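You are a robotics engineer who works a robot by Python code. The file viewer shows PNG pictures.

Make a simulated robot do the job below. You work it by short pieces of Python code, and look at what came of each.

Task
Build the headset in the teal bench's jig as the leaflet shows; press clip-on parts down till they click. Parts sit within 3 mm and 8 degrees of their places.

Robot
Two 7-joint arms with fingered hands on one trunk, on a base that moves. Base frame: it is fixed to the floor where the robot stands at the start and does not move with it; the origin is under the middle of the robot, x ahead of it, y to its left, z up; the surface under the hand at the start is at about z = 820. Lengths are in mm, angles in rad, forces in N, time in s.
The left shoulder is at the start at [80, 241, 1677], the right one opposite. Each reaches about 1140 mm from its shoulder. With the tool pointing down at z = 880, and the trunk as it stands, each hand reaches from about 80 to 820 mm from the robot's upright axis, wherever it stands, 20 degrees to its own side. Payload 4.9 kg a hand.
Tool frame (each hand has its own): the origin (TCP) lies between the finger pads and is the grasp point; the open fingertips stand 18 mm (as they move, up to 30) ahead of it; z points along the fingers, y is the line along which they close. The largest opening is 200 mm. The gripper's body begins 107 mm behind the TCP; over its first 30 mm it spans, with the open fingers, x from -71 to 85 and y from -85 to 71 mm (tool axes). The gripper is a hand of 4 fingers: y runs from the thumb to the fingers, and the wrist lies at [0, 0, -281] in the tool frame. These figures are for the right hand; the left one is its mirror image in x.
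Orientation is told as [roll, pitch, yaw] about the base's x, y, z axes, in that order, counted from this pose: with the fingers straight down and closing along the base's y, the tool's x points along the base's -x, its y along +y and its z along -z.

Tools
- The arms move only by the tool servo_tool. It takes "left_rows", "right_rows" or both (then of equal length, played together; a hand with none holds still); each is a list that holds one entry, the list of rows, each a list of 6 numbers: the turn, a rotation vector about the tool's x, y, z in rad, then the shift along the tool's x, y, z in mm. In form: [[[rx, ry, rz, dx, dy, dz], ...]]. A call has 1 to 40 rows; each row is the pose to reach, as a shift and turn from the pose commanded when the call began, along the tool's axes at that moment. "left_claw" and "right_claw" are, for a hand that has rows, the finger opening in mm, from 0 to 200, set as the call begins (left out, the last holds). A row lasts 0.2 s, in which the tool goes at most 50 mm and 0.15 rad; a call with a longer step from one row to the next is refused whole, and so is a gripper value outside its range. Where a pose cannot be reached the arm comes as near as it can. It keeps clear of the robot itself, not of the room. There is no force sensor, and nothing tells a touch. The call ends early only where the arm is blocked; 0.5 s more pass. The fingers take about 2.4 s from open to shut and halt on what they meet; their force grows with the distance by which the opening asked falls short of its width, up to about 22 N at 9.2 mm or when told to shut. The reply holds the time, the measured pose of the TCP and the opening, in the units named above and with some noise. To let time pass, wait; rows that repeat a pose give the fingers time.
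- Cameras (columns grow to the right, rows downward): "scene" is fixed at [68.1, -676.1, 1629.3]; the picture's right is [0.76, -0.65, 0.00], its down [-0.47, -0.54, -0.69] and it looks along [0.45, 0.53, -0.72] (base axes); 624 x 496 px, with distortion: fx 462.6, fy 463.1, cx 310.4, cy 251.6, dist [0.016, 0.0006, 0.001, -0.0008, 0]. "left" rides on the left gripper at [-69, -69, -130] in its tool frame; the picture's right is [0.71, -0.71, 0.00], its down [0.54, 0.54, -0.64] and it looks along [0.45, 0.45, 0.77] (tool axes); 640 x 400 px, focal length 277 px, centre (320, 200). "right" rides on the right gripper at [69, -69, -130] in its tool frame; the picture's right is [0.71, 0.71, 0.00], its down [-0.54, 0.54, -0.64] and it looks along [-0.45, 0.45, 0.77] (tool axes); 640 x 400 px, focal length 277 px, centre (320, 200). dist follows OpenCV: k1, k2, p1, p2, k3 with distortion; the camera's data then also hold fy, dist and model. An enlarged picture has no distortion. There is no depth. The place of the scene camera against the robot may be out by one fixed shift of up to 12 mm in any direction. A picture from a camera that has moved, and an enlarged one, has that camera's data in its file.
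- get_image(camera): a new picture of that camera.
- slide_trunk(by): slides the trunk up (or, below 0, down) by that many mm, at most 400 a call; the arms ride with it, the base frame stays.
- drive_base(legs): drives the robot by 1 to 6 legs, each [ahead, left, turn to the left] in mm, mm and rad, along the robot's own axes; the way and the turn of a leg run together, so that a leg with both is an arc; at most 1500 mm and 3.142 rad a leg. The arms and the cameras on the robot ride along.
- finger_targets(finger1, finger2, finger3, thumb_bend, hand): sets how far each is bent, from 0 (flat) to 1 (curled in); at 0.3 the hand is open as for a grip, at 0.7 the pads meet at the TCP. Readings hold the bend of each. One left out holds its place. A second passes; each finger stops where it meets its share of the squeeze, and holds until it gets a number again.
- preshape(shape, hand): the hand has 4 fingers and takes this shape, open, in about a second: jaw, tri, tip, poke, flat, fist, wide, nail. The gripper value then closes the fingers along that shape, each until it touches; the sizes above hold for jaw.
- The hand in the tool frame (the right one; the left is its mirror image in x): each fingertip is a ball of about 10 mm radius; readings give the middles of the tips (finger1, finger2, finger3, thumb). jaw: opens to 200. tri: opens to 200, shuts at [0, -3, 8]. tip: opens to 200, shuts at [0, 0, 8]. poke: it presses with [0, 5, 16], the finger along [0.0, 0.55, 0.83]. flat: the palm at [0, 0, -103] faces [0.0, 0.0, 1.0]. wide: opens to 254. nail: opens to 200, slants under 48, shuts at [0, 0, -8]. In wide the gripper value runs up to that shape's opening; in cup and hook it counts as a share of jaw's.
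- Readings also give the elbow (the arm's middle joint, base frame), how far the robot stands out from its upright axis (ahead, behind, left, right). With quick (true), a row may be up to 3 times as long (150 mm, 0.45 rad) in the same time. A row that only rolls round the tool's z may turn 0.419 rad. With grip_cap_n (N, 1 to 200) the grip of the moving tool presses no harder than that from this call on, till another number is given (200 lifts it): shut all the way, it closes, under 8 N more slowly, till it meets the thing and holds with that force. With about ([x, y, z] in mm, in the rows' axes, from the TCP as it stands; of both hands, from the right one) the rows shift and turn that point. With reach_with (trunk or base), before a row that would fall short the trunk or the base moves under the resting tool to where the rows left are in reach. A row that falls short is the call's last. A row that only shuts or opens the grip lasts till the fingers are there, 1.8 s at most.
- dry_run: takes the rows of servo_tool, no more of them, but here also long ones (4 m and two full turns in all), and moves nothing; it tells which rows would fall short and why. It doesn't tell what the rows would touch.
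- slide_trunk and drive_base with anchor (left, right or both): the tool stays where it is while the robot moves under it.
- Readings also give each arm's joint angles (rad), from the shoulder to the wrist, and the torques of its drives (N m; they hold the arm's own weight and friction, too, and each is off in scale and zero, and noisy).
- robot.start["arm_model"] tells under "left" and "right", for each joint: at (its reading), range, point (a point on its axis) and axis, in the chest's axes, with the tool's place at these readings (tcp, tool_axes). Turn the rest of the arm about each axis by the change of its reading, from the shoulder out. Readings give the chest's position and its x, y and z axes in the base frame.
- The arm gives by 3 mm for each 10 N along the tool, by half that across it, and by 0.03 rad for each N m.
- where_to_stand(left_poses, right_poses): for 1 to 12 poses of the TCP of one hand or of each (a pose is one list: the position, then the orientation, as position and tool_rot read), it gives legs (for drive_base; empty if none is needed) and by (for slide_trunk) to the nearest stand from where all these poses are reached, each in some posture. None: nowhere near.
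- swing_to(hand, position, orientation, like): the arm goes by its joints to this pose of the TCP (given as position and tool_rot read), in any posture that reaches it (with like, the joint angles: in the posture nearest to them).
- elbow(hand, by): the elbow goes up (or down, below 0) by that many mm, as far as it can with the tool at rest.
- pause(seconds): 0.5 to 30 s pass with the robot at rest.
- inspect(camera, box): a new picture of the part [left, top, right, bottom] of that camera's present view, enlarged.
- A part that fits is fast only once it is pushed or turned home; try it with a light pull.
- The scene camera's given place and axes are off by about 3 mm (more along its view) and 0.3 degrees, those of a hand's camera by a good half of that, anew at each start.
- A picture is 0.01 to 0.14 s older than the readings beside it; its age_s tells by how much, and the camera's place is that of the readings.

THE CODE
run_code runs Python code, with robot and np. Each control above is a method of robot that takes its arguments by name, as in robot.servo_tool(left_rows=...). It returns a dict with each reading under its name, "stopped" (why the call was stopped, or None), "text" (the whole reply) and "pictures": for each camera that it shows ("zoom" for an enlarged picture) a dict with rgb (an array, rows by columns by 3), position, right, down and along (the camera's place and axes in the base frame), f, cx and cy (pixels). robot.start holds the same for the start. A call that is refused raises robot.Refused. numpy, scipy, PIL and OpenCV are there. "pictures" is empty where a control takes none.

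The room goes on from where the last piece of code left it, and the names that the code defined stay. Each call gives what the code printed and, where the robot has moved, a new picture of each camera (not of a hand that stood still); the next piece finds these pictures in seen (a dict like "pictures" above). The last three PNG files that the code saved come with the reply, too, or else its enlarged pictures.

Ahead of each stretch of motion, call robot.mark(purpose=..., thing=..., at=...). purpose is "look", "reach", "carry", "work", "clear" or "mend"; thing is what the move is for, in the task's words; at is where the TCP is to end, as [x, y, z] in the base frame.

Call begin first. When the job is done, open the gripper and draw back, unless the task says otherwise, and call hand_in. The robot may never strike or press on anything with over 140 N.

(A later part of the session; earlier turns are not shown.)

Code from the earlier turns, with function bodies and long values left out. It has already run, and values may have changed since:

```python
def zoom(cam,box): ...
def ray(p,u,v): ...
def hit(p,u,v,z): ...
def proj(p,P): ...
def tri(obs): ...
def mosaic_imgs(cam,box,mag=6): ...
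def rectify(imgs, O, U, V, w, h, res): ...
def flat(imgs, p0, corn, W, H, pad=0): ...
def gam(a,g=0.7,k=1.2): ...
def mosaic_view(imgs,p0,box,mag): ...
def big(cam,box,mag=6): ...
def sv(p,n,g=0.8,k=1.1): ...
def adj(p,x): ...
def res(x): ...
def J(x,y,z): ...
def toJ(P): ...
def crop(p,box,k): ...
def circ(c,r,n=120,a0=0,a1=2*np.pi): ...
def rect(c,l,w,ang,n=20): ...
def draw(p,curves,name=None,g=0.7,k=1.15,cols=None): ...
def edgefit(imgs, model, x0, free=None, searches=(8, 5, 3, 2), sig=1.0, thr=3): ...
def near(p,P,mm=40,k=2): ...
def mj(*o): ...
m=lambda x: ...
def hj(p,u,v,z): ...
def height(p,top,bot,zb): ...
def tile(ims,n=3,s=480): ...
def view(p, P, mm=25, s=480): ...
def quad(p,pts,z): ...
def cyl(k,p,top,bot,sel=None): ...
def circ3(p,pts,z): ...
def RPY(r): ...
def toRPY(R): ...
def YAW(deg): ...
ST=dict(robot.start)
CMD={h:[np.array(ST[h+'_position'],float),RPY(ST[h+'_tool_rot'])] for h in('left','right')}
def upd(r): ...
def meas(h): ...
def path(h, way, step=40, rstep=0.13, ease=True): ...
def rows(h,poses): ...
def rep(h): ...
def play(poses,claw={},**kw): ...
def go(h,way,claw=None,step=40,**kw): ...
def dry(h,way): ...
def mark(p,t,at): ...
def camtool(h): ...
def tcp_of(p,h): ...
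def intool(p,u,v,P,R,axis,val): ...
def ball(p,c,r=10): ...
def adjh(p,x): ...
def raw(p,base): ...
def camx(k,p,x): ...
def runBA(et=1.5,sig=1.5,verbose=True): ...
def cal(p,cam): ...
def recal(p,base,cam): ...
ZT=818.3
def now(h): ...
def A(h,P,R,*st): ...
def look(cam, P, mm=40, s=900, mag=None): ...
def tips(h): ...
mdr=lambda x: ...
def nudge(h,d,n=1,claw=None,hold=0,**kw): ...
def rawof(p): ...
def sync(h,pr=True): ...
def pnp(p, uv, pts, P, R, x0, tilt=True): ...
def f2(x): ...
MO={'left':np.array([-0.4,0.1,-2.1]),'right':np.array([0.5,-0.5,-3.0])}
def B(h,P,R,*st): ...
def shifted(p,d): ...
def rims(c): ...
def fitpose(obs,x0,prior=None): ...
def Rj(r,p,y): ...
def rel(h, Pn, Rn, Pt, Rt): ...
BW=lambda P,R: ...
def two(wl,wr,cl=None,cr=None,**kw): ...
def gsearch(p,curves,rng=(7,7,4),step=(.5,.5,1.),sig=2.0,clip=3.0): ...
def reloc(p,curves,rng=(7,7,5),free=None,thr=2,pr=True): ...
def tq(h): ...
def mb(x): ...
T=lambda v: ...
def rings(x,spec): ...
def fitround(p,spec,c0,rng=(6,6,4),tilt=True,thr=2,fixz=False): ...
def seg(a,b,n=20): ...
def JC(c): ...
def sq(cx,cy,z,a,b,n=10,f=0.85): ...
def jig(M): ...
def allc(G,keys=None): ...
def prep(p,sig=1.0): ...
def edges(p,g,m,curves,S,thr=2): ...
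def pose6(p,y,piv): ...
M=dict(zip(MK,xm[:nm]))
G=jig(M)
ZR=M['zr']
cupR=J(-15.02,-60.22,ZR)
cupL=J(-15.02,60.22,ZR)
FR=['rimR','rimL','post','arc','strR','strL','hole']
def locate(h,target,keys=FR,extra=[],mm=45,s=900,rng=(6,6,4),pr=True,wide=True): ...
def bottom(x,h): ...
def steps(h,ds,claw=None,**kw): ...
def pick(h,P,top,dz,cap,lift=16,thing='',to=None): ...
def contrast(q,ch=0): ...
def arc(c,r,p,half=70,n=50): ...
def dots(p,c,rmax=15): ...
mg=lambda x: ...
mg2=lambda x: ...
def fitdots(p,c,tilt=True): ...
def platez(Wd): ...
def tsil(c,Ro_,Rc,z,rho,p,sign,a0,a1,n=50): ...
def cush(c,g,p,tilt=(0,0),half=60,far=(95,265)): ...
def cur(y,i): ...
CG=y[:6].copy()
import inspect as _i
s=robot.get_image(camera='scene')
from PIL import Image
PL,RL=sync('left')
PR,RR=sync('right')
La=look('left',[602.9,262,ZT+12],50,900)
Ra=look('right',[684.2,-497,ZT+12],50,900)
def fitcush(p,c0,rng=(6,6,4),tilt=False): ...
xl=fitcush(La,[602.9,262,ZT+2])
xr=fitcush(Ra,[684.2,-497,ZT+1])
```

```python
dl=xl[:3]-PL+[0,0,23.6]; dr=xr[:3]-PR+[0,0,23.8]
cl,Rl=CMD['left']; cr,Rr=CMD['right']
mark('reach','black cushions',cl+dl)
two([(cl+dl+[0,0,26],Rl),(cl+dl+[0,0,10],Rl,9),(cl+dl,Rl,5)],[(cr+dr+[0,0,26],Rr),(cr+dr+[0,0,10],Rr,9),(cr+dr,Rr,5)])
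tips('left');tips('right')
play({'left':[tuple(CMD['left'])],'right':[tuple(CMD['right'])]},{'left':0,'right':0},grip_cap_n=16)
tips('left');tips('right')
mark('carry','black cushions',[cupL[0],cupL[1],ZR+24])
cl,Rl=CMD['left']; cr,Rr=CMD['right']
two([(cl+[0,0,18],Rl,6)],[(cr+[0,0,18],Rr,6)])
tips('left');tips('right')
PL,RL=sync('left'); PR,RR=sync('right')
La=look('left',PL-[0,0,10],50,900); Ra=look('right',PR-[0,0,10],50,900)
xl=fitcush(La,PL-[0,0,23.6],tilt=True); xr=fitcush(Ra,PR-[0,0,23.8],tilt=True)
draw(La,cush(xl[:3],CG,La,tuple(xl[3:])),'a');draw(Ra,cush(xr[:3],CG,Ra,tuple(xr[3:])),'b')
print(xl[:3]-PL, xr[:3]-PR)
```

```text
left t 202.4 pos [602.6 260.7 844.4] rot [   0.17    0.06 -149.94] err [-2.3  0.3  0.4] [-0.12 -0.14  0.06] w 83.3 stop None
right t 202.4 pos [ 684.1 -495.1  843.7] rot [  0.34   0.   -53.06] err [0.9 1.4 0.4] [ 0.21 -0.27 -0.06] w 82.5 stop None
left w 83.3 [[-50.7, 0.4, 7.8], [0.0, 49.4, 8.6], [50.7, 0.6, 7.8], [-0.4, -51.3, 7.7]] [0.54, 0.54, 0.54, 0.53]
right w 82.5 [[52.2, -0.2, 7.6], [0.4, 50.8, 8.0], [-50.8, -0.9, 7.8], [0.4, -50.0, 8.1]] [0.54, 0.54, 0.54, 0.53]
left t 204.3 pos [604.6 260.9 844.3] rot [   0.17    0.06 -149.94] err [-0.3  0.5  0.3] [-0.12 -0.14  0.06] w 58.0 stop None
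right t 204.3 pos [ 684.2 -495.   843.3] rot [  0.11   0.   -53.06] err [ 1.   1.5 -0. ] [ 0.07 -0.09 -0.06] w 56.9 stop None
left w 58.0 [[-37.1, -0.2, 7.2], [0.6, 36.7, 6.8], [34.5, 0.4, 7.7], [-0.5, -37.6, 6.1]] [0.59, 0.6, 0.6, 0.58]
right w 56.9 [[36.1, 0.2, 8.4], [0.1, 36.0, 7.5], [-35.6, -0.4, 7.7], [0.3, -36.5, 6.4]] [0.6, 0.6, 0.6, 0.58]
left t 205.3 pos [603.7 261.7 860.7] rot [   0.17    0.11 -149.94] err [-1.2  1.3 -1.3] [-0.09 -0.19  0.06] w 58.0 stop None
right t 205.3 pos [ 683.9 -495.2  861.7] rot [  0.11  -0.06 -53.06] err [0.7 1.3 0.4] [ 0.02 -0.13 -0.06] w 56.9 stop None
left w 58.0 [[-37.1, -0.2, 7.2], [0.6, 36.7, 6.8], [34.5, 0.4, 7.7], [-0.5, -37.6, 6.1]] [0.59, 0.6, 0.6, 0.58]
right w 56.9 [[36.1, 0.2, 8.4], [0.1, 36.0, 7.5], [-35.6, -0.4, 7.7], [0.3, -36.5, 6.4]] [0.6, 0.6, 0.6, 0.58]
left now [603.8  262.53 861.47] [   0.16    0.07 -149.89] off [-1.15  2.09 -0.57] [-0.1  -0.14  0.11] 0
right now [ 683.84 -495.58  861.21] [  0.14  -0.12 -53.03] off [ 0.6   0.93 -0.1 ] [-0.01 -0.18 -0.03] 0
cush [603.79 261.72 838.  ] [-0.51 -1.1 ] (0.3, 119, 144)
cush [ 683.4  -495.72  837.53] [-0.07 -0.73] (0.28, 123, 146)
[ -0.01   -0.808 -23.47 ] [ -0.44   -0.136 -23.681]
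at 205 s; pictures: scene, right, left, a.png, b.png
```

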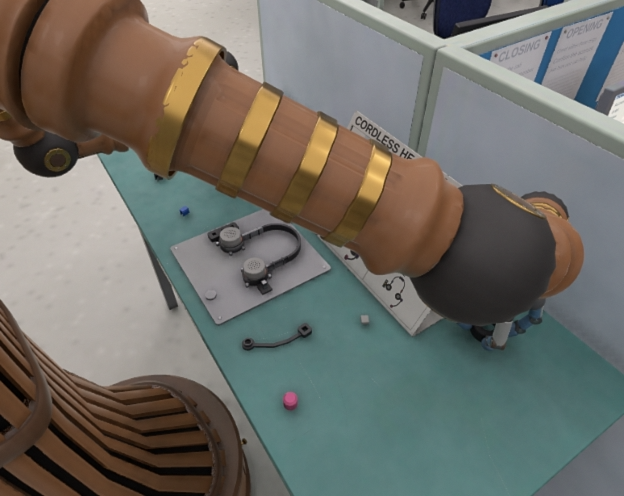

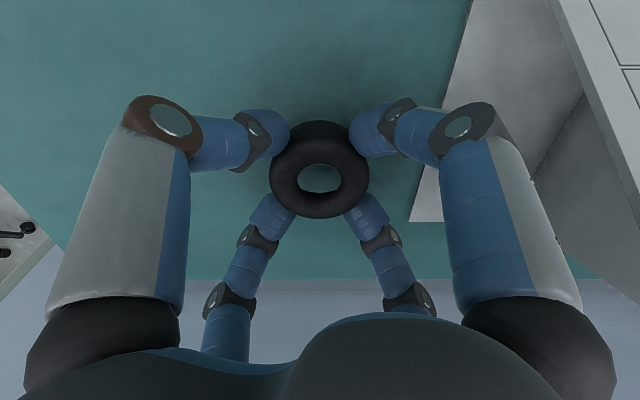

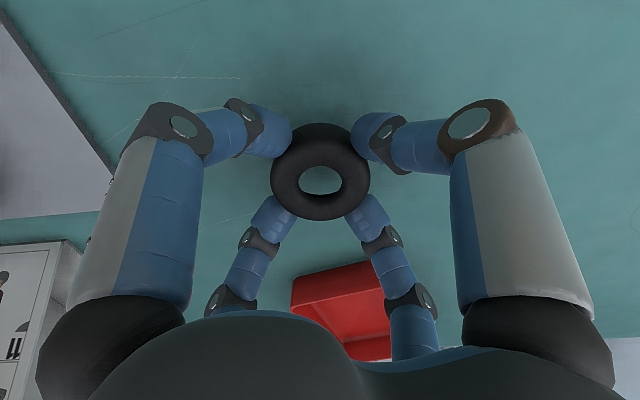

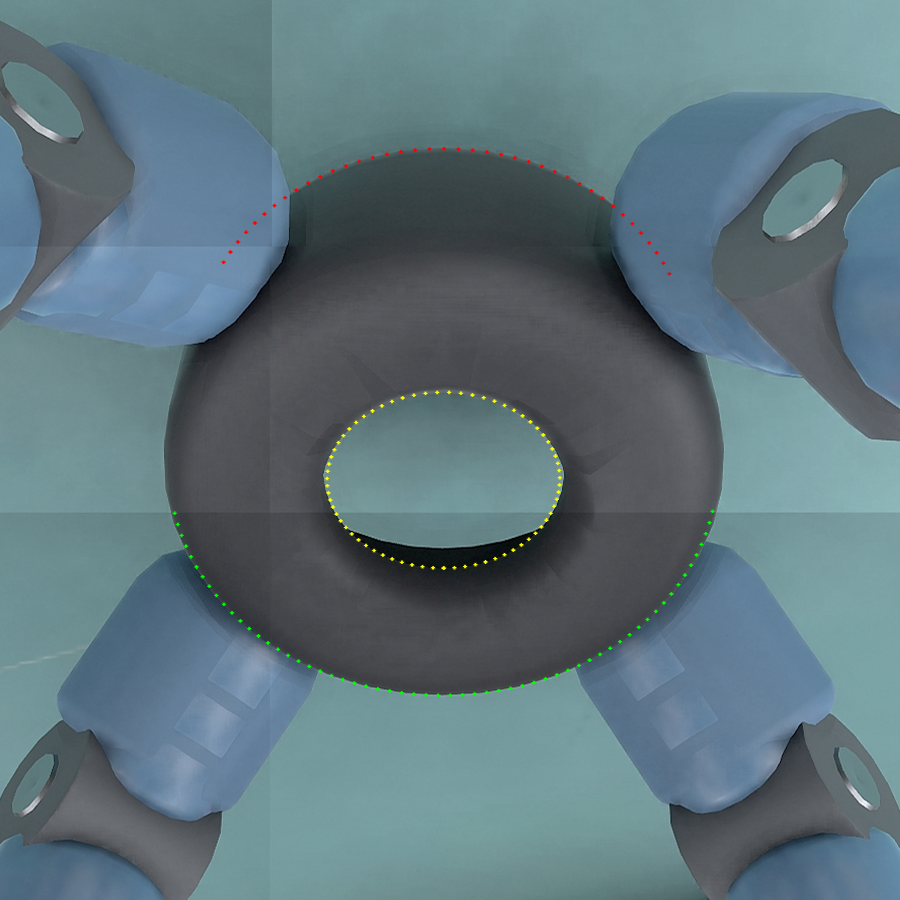

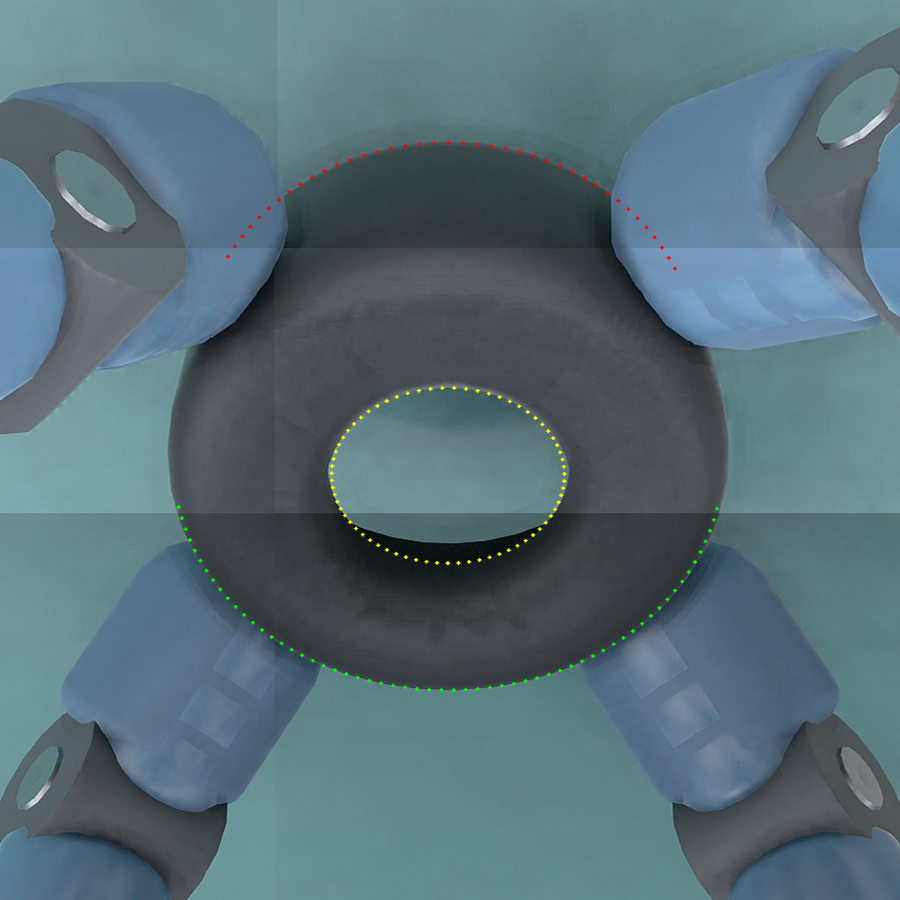

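```python
offL=RL.T@(xl[:3]-PL); offR=RR.T@(xr[:3]-PR); print(offL,offR)
Rl=Rj(0,0,-135); Rr=CMD['right'][1]
gL=np.r_[cupL[:2],0]+[-0.35,0.06,0]; gR=np.r_[cupR[:2],0]+[0.39,0.02,0]
tL=gL+[0,0,ZR+25]-Rl@offL
wl=[B('left',[565,215,905],Rj(0,0,-139)),B('left',tL+[8,12,14],Rl),B('left',tL,Rl,10)]
wr=[B('right',[620,-500,895],Rr),B('right',[540,-460,910],Rr),B('right',[470,-340,915],Rr)]
dry('left',wl); dry('right',wr); print(tL)
```

```text
[-0.441  0.63  23.471] [ 0.206 -0.49  23.679]
every row is in reach
left fingertips at the last pose, as now bent (base frame): [[415.0, 32.0, 885.0], [466.0, 24.0, 885.0], [472.0, 75.0, 885.0], [422.0, 84.0, 885.0]]
every row is in reach
right fingertips at the last pose, as now bent (base frame): [[448.0, -310.0, 908.0], [499.0, -317.0, 908.0], [491.0, -368.0, 908.0], [441.0, -361.0, 909.0]]
[443.799  53.503 890.875]
at 205 s; pictures: scene
```

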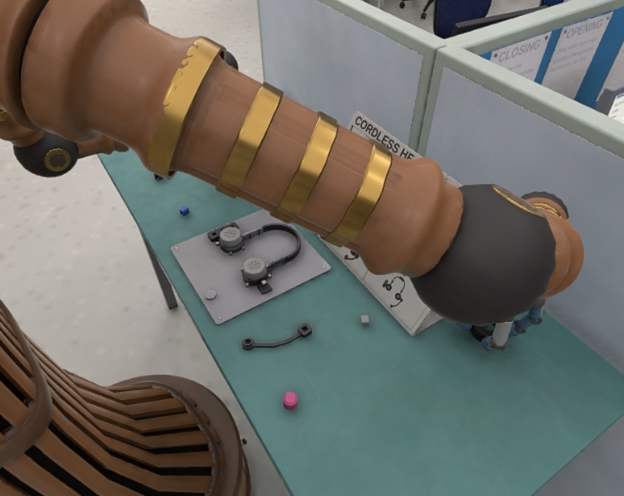

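```python
mark('carry','black cushion',tL)
two(wl,wr)
tips('left');tips('right')
C,Pn,Rn,Wd=locate('left',gL+[0,0,ZR+25],mm=55)
x=fitcush(C,Pn+Rn@offL,rng=(3,3,2),tilt=True)
print('cushion-grille',x[:3]-gL-[0,0,ZR], 'pred',Pn+Rn@offL-gL-[0,0,ZR], np.degrees(toRPY(Rn)))
draw(C,cush(x[:3],CG,C,tuple(x[3:]))+allc(G,['rimL','hole','strL']),'a'); sv(C,'b',0.6)
```

```text
left t 207.9 pos [443.5  53.9 891.2] rot [   0.11   -0.11 -143.12] err [-1.5  1.5 -0.5] [-0.16  0.02 -0.07] w 58.0 stop None
right t 207.9 pos [ 470.9 -339.9  916. ] rot [ -0.06  -0.06 -53.  ] err [0.4 0.4 0.5] [-0.08  0.01  0.  ] w 56.9 stop None
left w 58.0 [[-37.1, -0.2, 7.2], [0.6, 36.7, 6.8], [34.5, 0.4, 7.7], [-0.5, -37.6, 6.1]] [0.59, 0.6, 0.6, 0.58]
right w 56.9 [[36.1, 0.2, 8.4], [0.1, 36.0, 7.5], [-36.8, -1.1, 7.2], [0.3, -36.5, 6.4]] [0.6, 0.6, 0.6, 0.58]
locate [ 0.13 -0.46 -1.13] [-0.1  -0.04  0.03] close 103/109 wide 213/239 true-cmd [-1.04  0.71 -1.21]
cush [443.72  52.35 867.42] [-0.44 -0.63] (0.26, 135, 146)
cushion-grille [-0.103 -0.386 25.016] pred [ 0.182 -0.482 24.639] [   0.198   -0.001 -143.002]
at 208 s; pictures: scene, right, left, a.png, b.png
```

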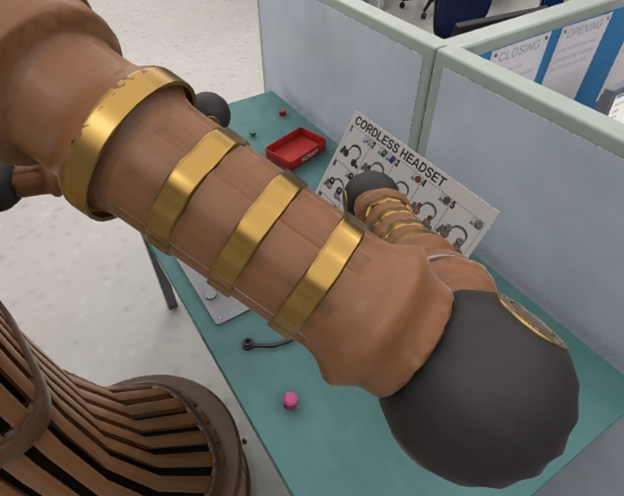

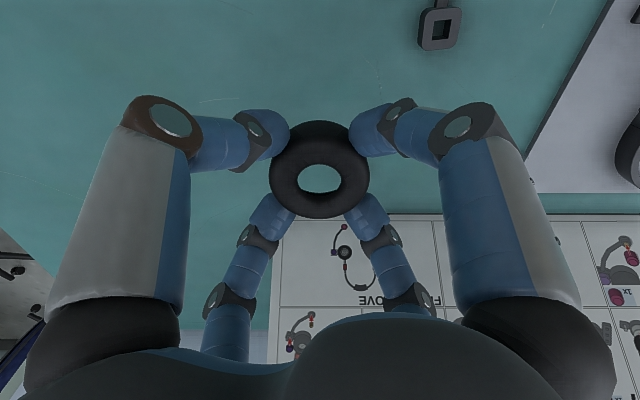

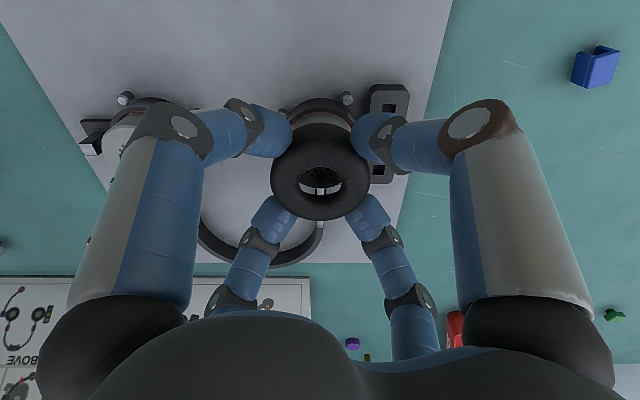

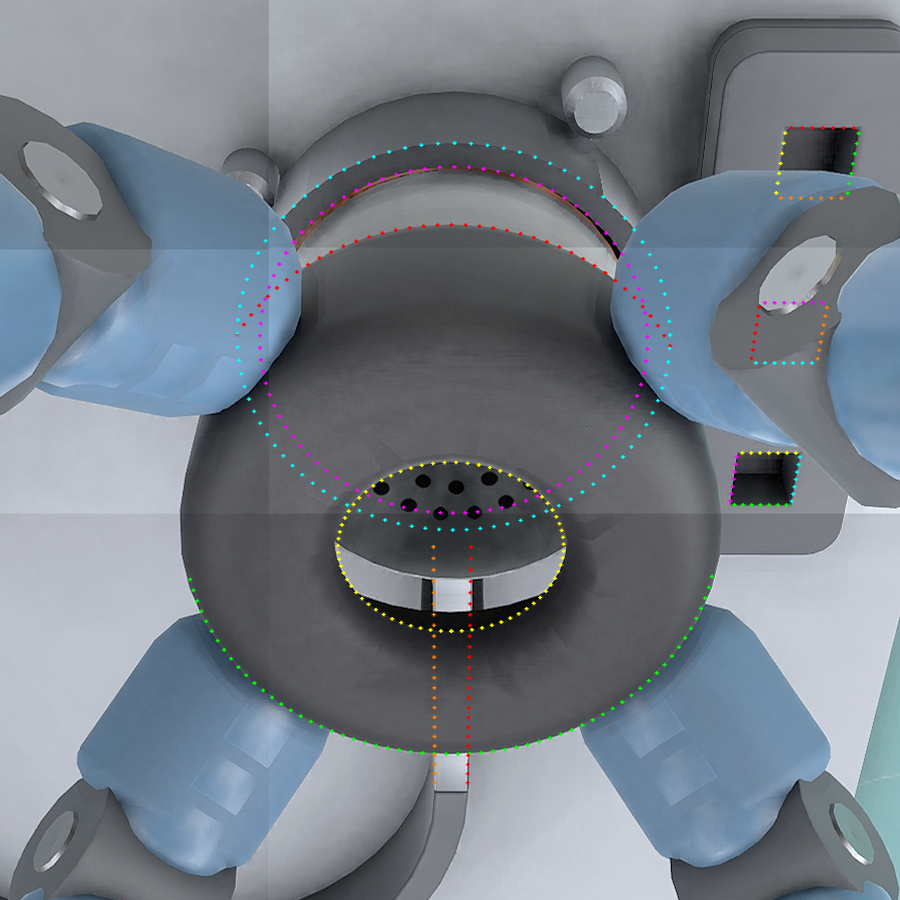

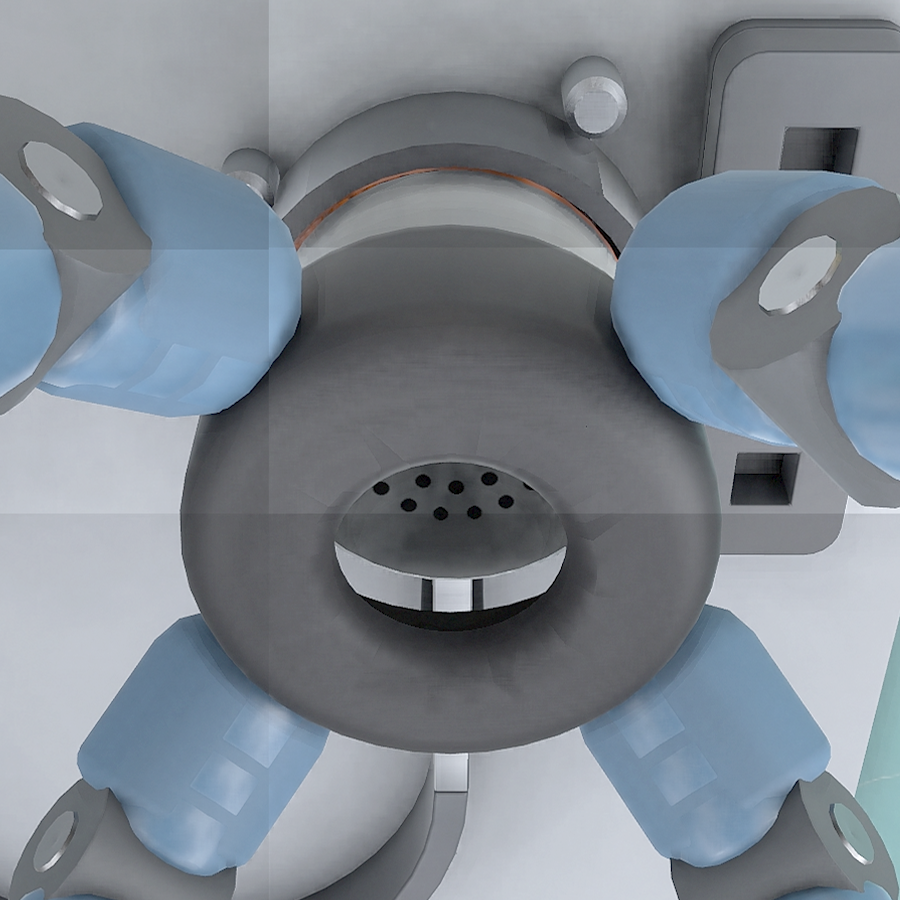

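```python
steps('left',[[0,.35,-3],[0,.35,-6],[0,.35,-9],[0,.35,-13],[0,.35,-17],[0,.35,-21],[0,.35,-23.5]])
tips('left'); tq('left')
C,Pn,Rn,Wd=locate('left',gL+[0,0,ZR+5],mm=55)
x=fitcush(C,Pn+Rn@offL,rng=(3,3,3),tilt=True)
print('cushion-grille',x[:3]-gL-[0,0,ZR], 'pred',Pn+Rn@offL-gL-[0,0,ZR], np.degrees(toRPY(Rn)))
draw(C,cush(x[:3],CG,C,tuple(x[3:]))+allc(G,['rimL','hole','strL']),'a'); sv(C,'b',0.6)
```

```text
left t 209.8 pos [444.2  55.3 869.6] rot [   0.11   -0.11 -143.01] err [-0.8  2.6  1.4] [-0.16  0.02  0.05] w 58.1 stop None
left w 58.1 [[-37.1, -0.2, 7.2], [-0.3, 36.2, 6.9], [35.4, -0.6, 6.7], [-0.5, -37.6, 6.1]] [0.6, 0.6, 0.6, 0.58]
locate [-0.24  0.04 -1.11] [-0.05 -0.2  -0.06] close 83/92 wide 218/240 true-cmd [-0.67  1.06 -0.97]
cush [444.04  53.07 844.34] [-0.6  -0.67] (0.25, 134, 151)
cushion-grille [0.22  0.339 1.934] pred [0.567 0.2   1.375] [   0.246   -0.001 -143.149]
at 210 s; pictures: scene, left, a.png, b.png
```

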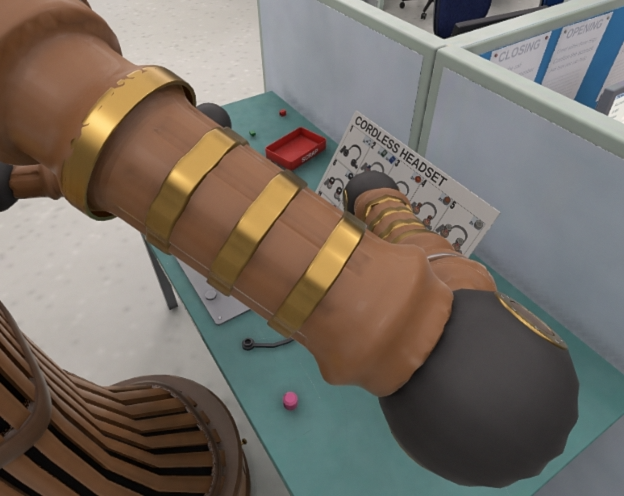

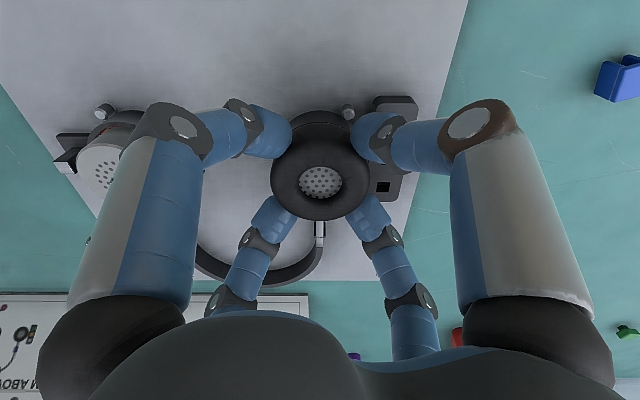

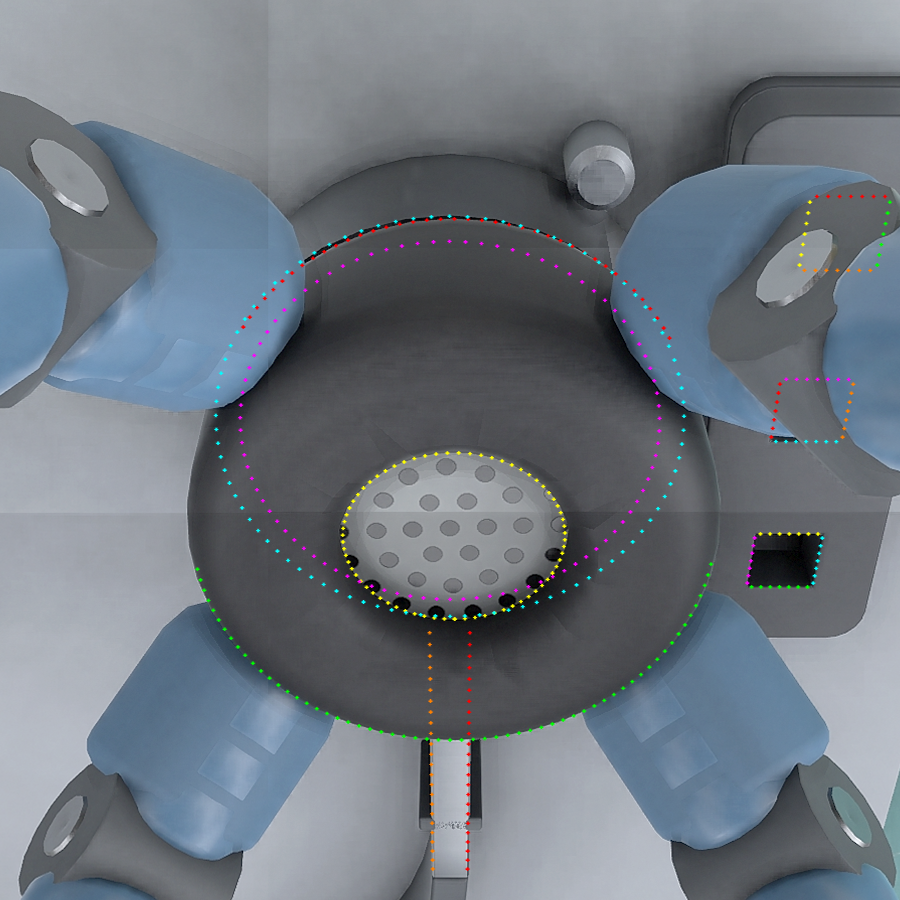

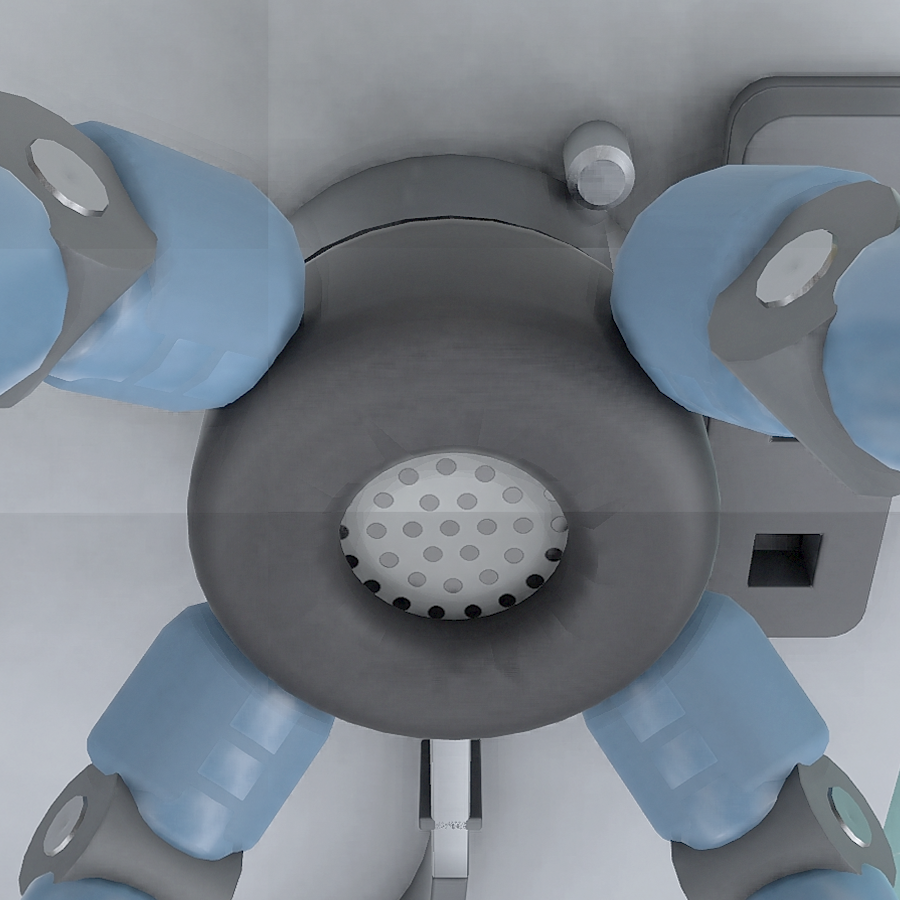

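```python
mark('work','black cushion',gL+[0,0,ZR+23])
steps('left',[[0,0,-2],[0,0,-4],[0,0,-6],[0,0,-8],[0,0,-8]])
tips('left'); tq('left')
K2=['post','arc','strR','strL','hole','rimR']
C,Pn,Rn,Wd=locate('left',gL+[0,0,ZR+5],keys=K2,mm=55)
x=fitcush(C,Pn+Rn@offL+[0,0,1],rng=(3,3,3),tilt=True)
print('cushion-grille',x[:3]-gL-[0,0,ZR], 'pred',Pn+Rn@offL-gL-[0,0,ZR], np.degrees(toRPY(Rn)))
draw(C,cush(x[:3],CG,C,tuple(x[3:]))+allc(G,['rimL','hole','strL']),'a'); sv(C,'b',0.6)
```

```text
left t 210.8 pos [443.2  54.6 866.2] rot [   0.17    0.06 -142.9 ] err [-1.8  1.9  6. ] [-0.1  -0.15  0.16] w 58.6 stop None
left w 58.6 [[-37.1, -0.2, 7.2], [-0.5, 36.8, 6.7], [35.4, -0.6, 6.7], [-0.2, -35.1, 7.4]] [0.6, 0.6, 0.6, 0.58]
locate [ 0.82 -0.09 -1.03] [ 0.02 -0.13  0.  ] close 41/48 wide 175/203 true-cmd [-0.5   0.49  5.26]
cush [444.28  52.56 843.23] [-0.15 -0.5 ] (0.27, 132, 147)
cushion-grille [ 0.453 -0.177  0.825] pred [ 0.779 -0.316 -0.392] [   0.195    0.155 -143.006]
at 211 s; pictures: scene, a.png, b.png
```

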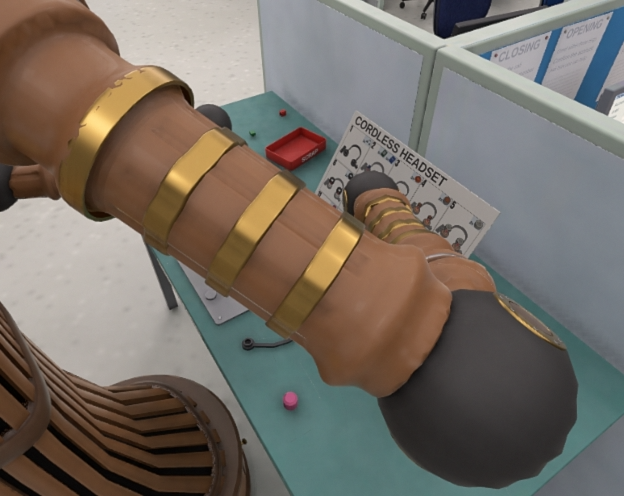

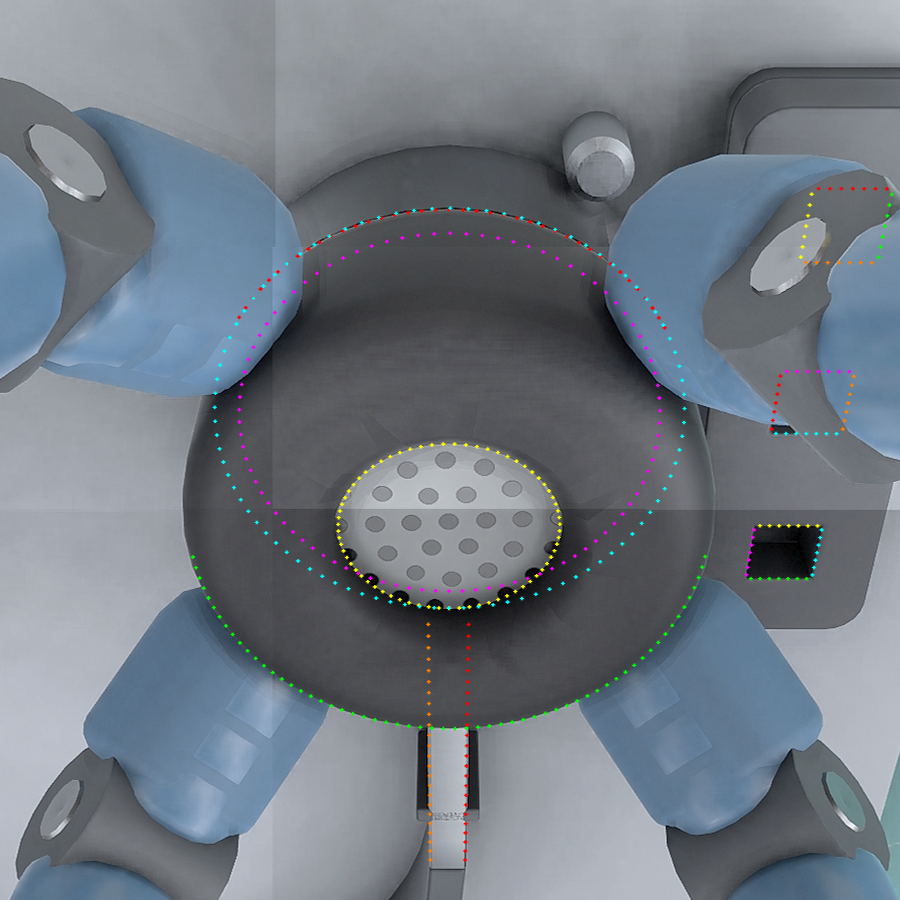

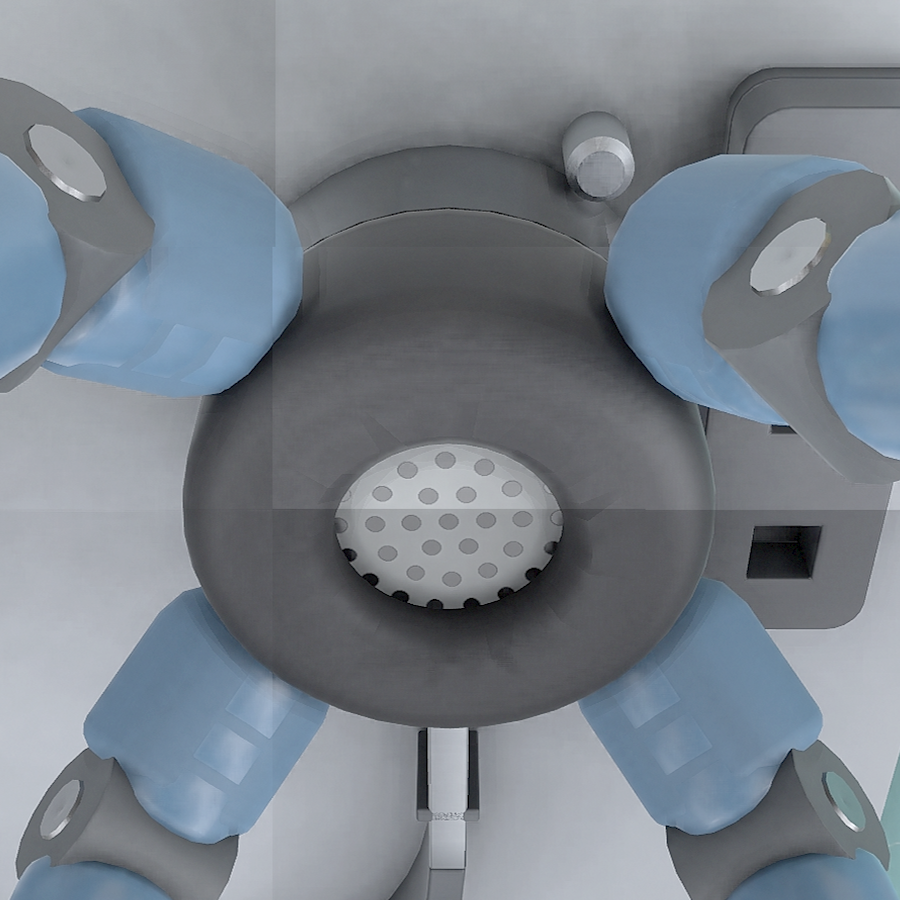

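```python
steps('left',[[0,0,4],[0,0,7],[0,0,9],[0,0,10.5]])
tips('left'); tq('left')
C,Pn,Rn,Wd=locate('left',gL+[0,0,ZR+5],keys=K2,mm=55,rng=(6,6,6))
x=fitcush(C,Pn+Rn@offL+[0,0,1],rng=(3,3,3),tilt=True)
print('cushion-grille',x[:3]-gL-[0,0,ZR], 'pred',Pn+Rn@offL-gL-[0,0,ZR], np.degrees(toRPY(Rn)))
draw(C,cush(x[:3],CG,C,tuple(x[3:]))+allc(G,['rimL','hole','strL']),'a'); sv(C,'b',0.6)
```

```text
left t 211.9 pos [443.7  56.4 870.9] rot [   0.06    0.   -142.9 ] err [-1.3  3.7  0.2] [-0.05 -0.03  0.16] w 58.5 stop None
left w 58.5 [[-37.1, -0.2, 7.2], [-0.5, 36.8, 6.7], [35.4, -0.6, 6.7], [-0.2, -35.1, 7.4]] [0.59, 0.6, 0.6, 0.58]
locate [ 1.16 -2.61 -3.42] [-0.76 -0.08  0.16] close 47/51 wide 182/206 true-cmd [-0.45  0.8  -4.25]
cush [444.24  52.66 843.28] [-0.12 -0.47] (0.25, 131, 152)
cushion-grille [ 0.411 -0.075  0.876] pred [ 0.771 -0.279  0.608] [   0.647   -0.365 -142.798]
at 212 s; pictures: scene, left, a.png, b.png
```

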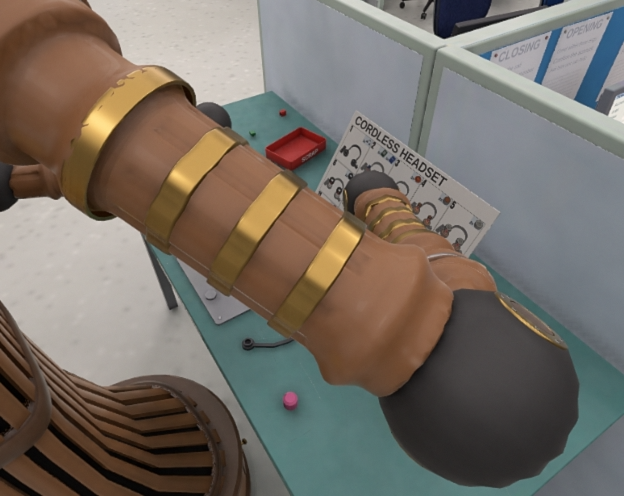

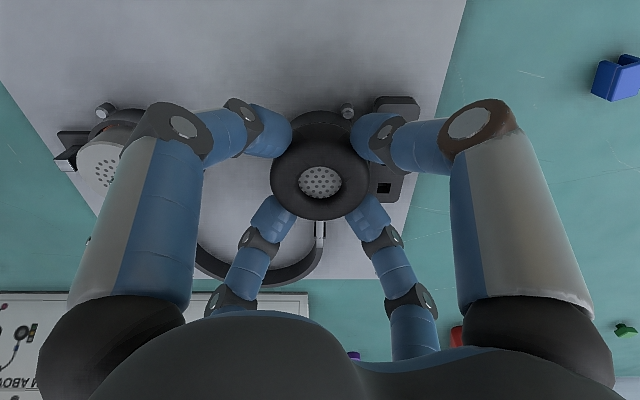

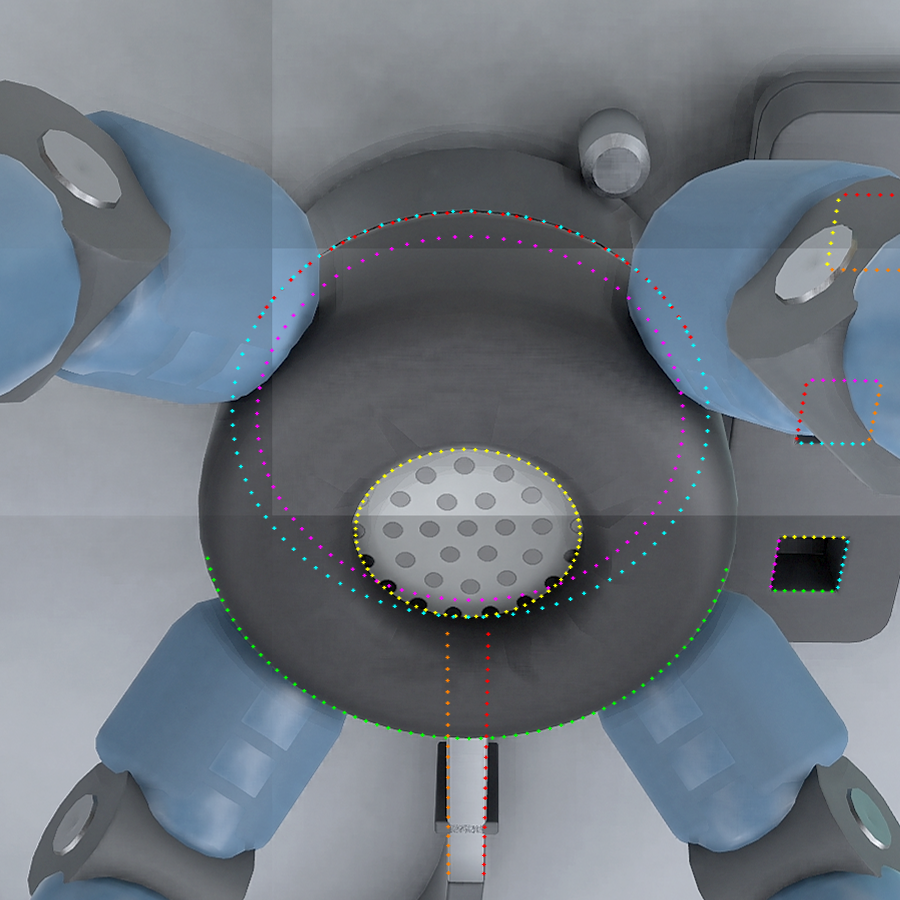

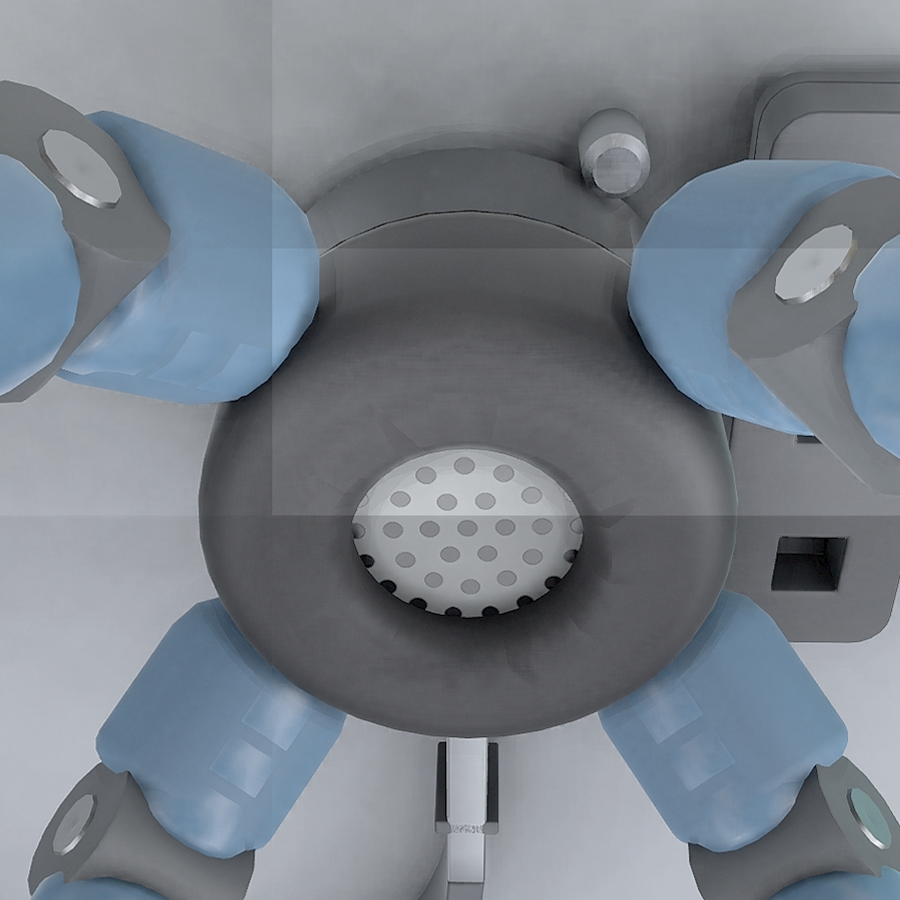

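```python
print({k:v for k,v in ST.items() if 'joint' in k or 'stand' in k or 'ahead' in k or 'chest' in k or 'elbow' in k})
print([ (j['range'], round(j['at'],2)) for j in robot.start['arm_model']['left']['joints']] if 'joints' in robot.start['arm_model']['left'] else robot.start['arm_model']['left'])
print(ST['text'] if 'text' in ST else ST.keys())
BC=np.array([422,234,ZT]); 
for y in (-169,):
    dry('left',[B('left',[444,55,900],CMD['left'][1]),B('left',[422,234,890],YAW(y)),B('left',[422,234,840],YAW(y)),B('left',[422,234,890],YAW(y)),B('left',J(45.7,60.2,880),Rj(0,0,-180)),B('left',J(45.7,60.2,848),Rj(0,0,-180)),B('left',J(45.7,-60.2,848),Rj(0,0,-180))])
```

```text
{'left_joint angles': [-0.148, -0.112, -0.293, 1.909, -0.031, -1.798, -0.492], 'left_joint torques': [0.99, 12.08, -1.34, 16.92, 0.05, -0.03, -0.04], 'left_elbow': [68.4, 231.1, 1097.0], 'right_joint angles': [1.286, 1.225, -2.213, 2.016, 0.939, -1.199, 0.323], 'right_joint torques': [-2.98, 23.64, 13.42, 8.58, 0.47, 0.06, -0.53], 'right_elbow': [228.7, -627.9, 1371.3], 'stands out': [548.0, 300.0, 327.0, 712.0], 'chest position': [5.4, -3.0, 1546.6], 'chest axes': [[1.0, 0.0, -0.0027], [0.0, 1.0, 0.0018], [0.0027, -0.0018, 1.0]], "left joints allow a turn about the tool's z of": [2.443, -3.491], "right joints allow a turn about the tool's z of": [3.316, -3.665]}
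{'at': [-0.00628, 0.23161, -0.04817, 1.76051, 0.01222, -1.98898, 1.62874], 'range': [[-1.8675, 1.8675], [-1.15192, 2.16421], [-2.56563, 2.56563], [0.03491, 2.56563], [-2.86234, 2.86234], [-2.00713, 2.00713], [-3.00197, 3.00197]], 'point': [[73.0, 243.3, 110.4], [73.4, 243.1, 0.1], [104.7, 242.8, -130.3], [218.0, 239.7, -425.1], [355.2, 232.2, -408.3], [610.5, 217.5, -292.5], [611.0, 217.4, -362.5]], 'axis': [[-0.0039, 0.0013, 1.0], [-0.0063, -1.0, 0.0013], [-0.2334, 0.0027, 0.9724], [-0.0531, -0.9985, -0.01], [-0.9095, 0.0524, -0.4124], [-0.0581, -0.9983, 0.0012], [-0.0068, 0.0016, 1.0]], 'slides': [False, False, False, False, False, False, False], 'tcp': [612.4, 217.1, -573.2], 'tool_axes': [[-1.0, 0.0001, -0.0068], [0.0001, 1.0, -0.0016], [0.0068, -0.0016, -1.0]]}
t: 211.9
left_position: [443.7, 56.4, 870.9]
left_tool_rot: [0.001, 0.0, -2.494]
left_width: 58.5
left_shape: jaw
left_bend: [0.59, 0.6, 0.6, 0.58]
left_fingertips: [[-37.1, -0.2, 7.2], [-0.5, 36.8, 6.7], [35.4, -0.6, 6.7], [-0.2, -35.1, 7.4]]
left_joint angles: [-0.148, -0.112, -0.293, 1.909, -0.031, -1.798, -0.492]
left_joint torques: [0.99, 12.08, -1.34, 16.92, 0.05, -0.03, -0.04]
left_elbow: [68.4, 231.1, 1097.0]
right_position: [471.0, -339.8, 916.3]
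right_tool_rot: [-0.001, -0.001, -0.925]
right_width: 56.8
right_shape: jaw
right_bend: [0.6, 0.6, 0.6, 0.58]
right_fingertips: [[36.1, 0.2, 8.4], [0.1, 36.0, 7.5], [-35.7, -1.3, 8.5], [-0.7, -37.5, 6.6]]
right_joint angles: [1.286, 1.225, -2.213, 2.016, 0.939, -1.199, 0.323]
right_joint torques: [-2.98, 23.64, 13.42, 8.58, 0.47, 0.06, -0.53]
right_elbow: [228.7, -627.9, 1371.3]
left joints allow a turn about the tool's z of: [2.443, -3.491]
trunk travel left (down, up): [-565.0, 275.0]
robot x, y, heading: [-2.2, -1.6, 0.001]
stands out: [548.0, 300.0, 327.0, 712.0]
chest position: [5.4, -3.0, 1546.6]
chest axes: [[1.0, 0.0, -0.0027], [0.0, 1.0, 0.0018], [0.0027, -0.0018, 1.0]]
every row is in reach
left fingertips at the last pose, as now bent (base frame): [[451.0, -69.0, 843.0], [483.0, -111.0, 843.0], [523.0, -79.0, 843.0], [493.0, -39.0, 843.0]]
at 212 s; pictures: scene
```

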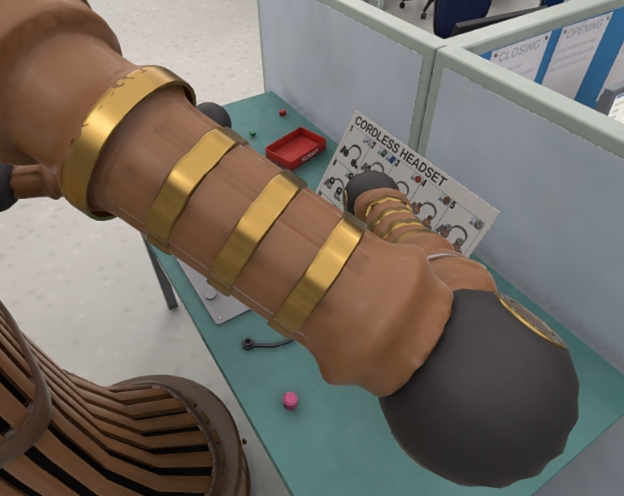

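```python
mark('clear','black cushion',gL+[0,0,905])
steps('left',[[0,0,-2],[0,0,-4]])
nudge('left',[0,0,0],claw=78,grip_cap_n=16)
tips('left')
Rr=Rj(0,0,-45)
tR=gR+[0,0,ZR+25]-Rr@offR
cl,Rl=CMD['left']
mark('carry','black cushion',tR)
wl=[(cl+[0,0,12],Rl,12),(cl+[0,4,38],Rl,26),B('left',[432,150,905],YAW(-156)),B('left',[422,234,888],YAW(-169))]
cr=CMD['right'][0]
wr=[(cr+[-3,12,0],Rr,6),B('right',tR+[6,-40,18],Rr),B('right',tR+[0,-4,8],Rr),B('right',tR,Rr,10)]
two(wl,wr)
tips('left');tips('right')
K3=['post','arc','strR','strL','hole','rimR']
C,Pn,Rn,Wd=locate('right',gR+[0,0,ZR+25],keys=K3,mm=55)
x=fitcush(C,Pn+Rn@offR,rng=(3,3,2),tilt=True)
print('cushion-grille',x[:3]-gR-[0,0,ZR], 'pred',Pn+Rn@offR-gR-[0,0,ZR], np.degrees(toRPY(Rn)))
draw(C,cush(x[:3],CG,C,tuple(x[3:]))+allc(G,['rimR','post','strR']),'a')
```

```text
left t 212.5 pos [442.9  55.5 867.3] rot [   0.17   -0.11 -142.95] err [-2.1  2.8  0.6] [-0.21 -0.01  0.1 ] w 58.5 stop None
left t 214.0 pos [445.   53.3 868.4] rot [   0.17   -0.11 -143.07] err [0.  0.6 1.7] [-0.21 -0.01 -0.01] w 78.0 stop None
left w 78.0 [[-48.6, -0.7, 8.3], [-1.1, 47.5, 8.0], [48.9, -0.4, 8.3], [-0.3, -49.3, 8.0]] [0.55, 0.54, 0.55, 0.55]
left t 216.6 pos [422.4 235.5 888.4] rot [   0.17   -0.17 -169.08] err [-0.8  2.6 -0.4] [-0.2   0.14 -0.08] w 77.7 stop None
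right t 216.6 pos [429.2 -66.1 894.8] rot [ -0.11   0.06 -53.  ] err [0.5 0.6 3.2] [-0.02  0.13  0.06] w 56.6 stop None
left w 77.7 [[-48.6, -0.7, 8.3], [-1.1, 47.5, 8.0], [48.9, -0.4, 8.3], [-0.3, -49.3, 8.0]] [0.55, 0.55, 0.55, 0.55]
right w 56.6 [[35.5, -1.0, 8.1], [0.8, 36.4, 7.6], [-36.0, 0.3, 8.4], [-0.7, -37.5, 6.6]] [0.6, 0.6, 0.6, 0.58]
locate [ 4.56 -2.32 -3.24] [0.63 0.24 0.11] close 70/81 wide 175/196 true-cmd [ 5.13 -0.86 -2.36]
cush [432.86 -67.4  865.98] [ 0.71 -0.  ] (0.26, 130, 146)
cushion-grille [ 5.17  -0.837 23.58 ] pred [ 5.524 -0.912 23.141] [  0.144   0.637 -52.911]
at 217 s; pictures: scene, right, left, a.png
```

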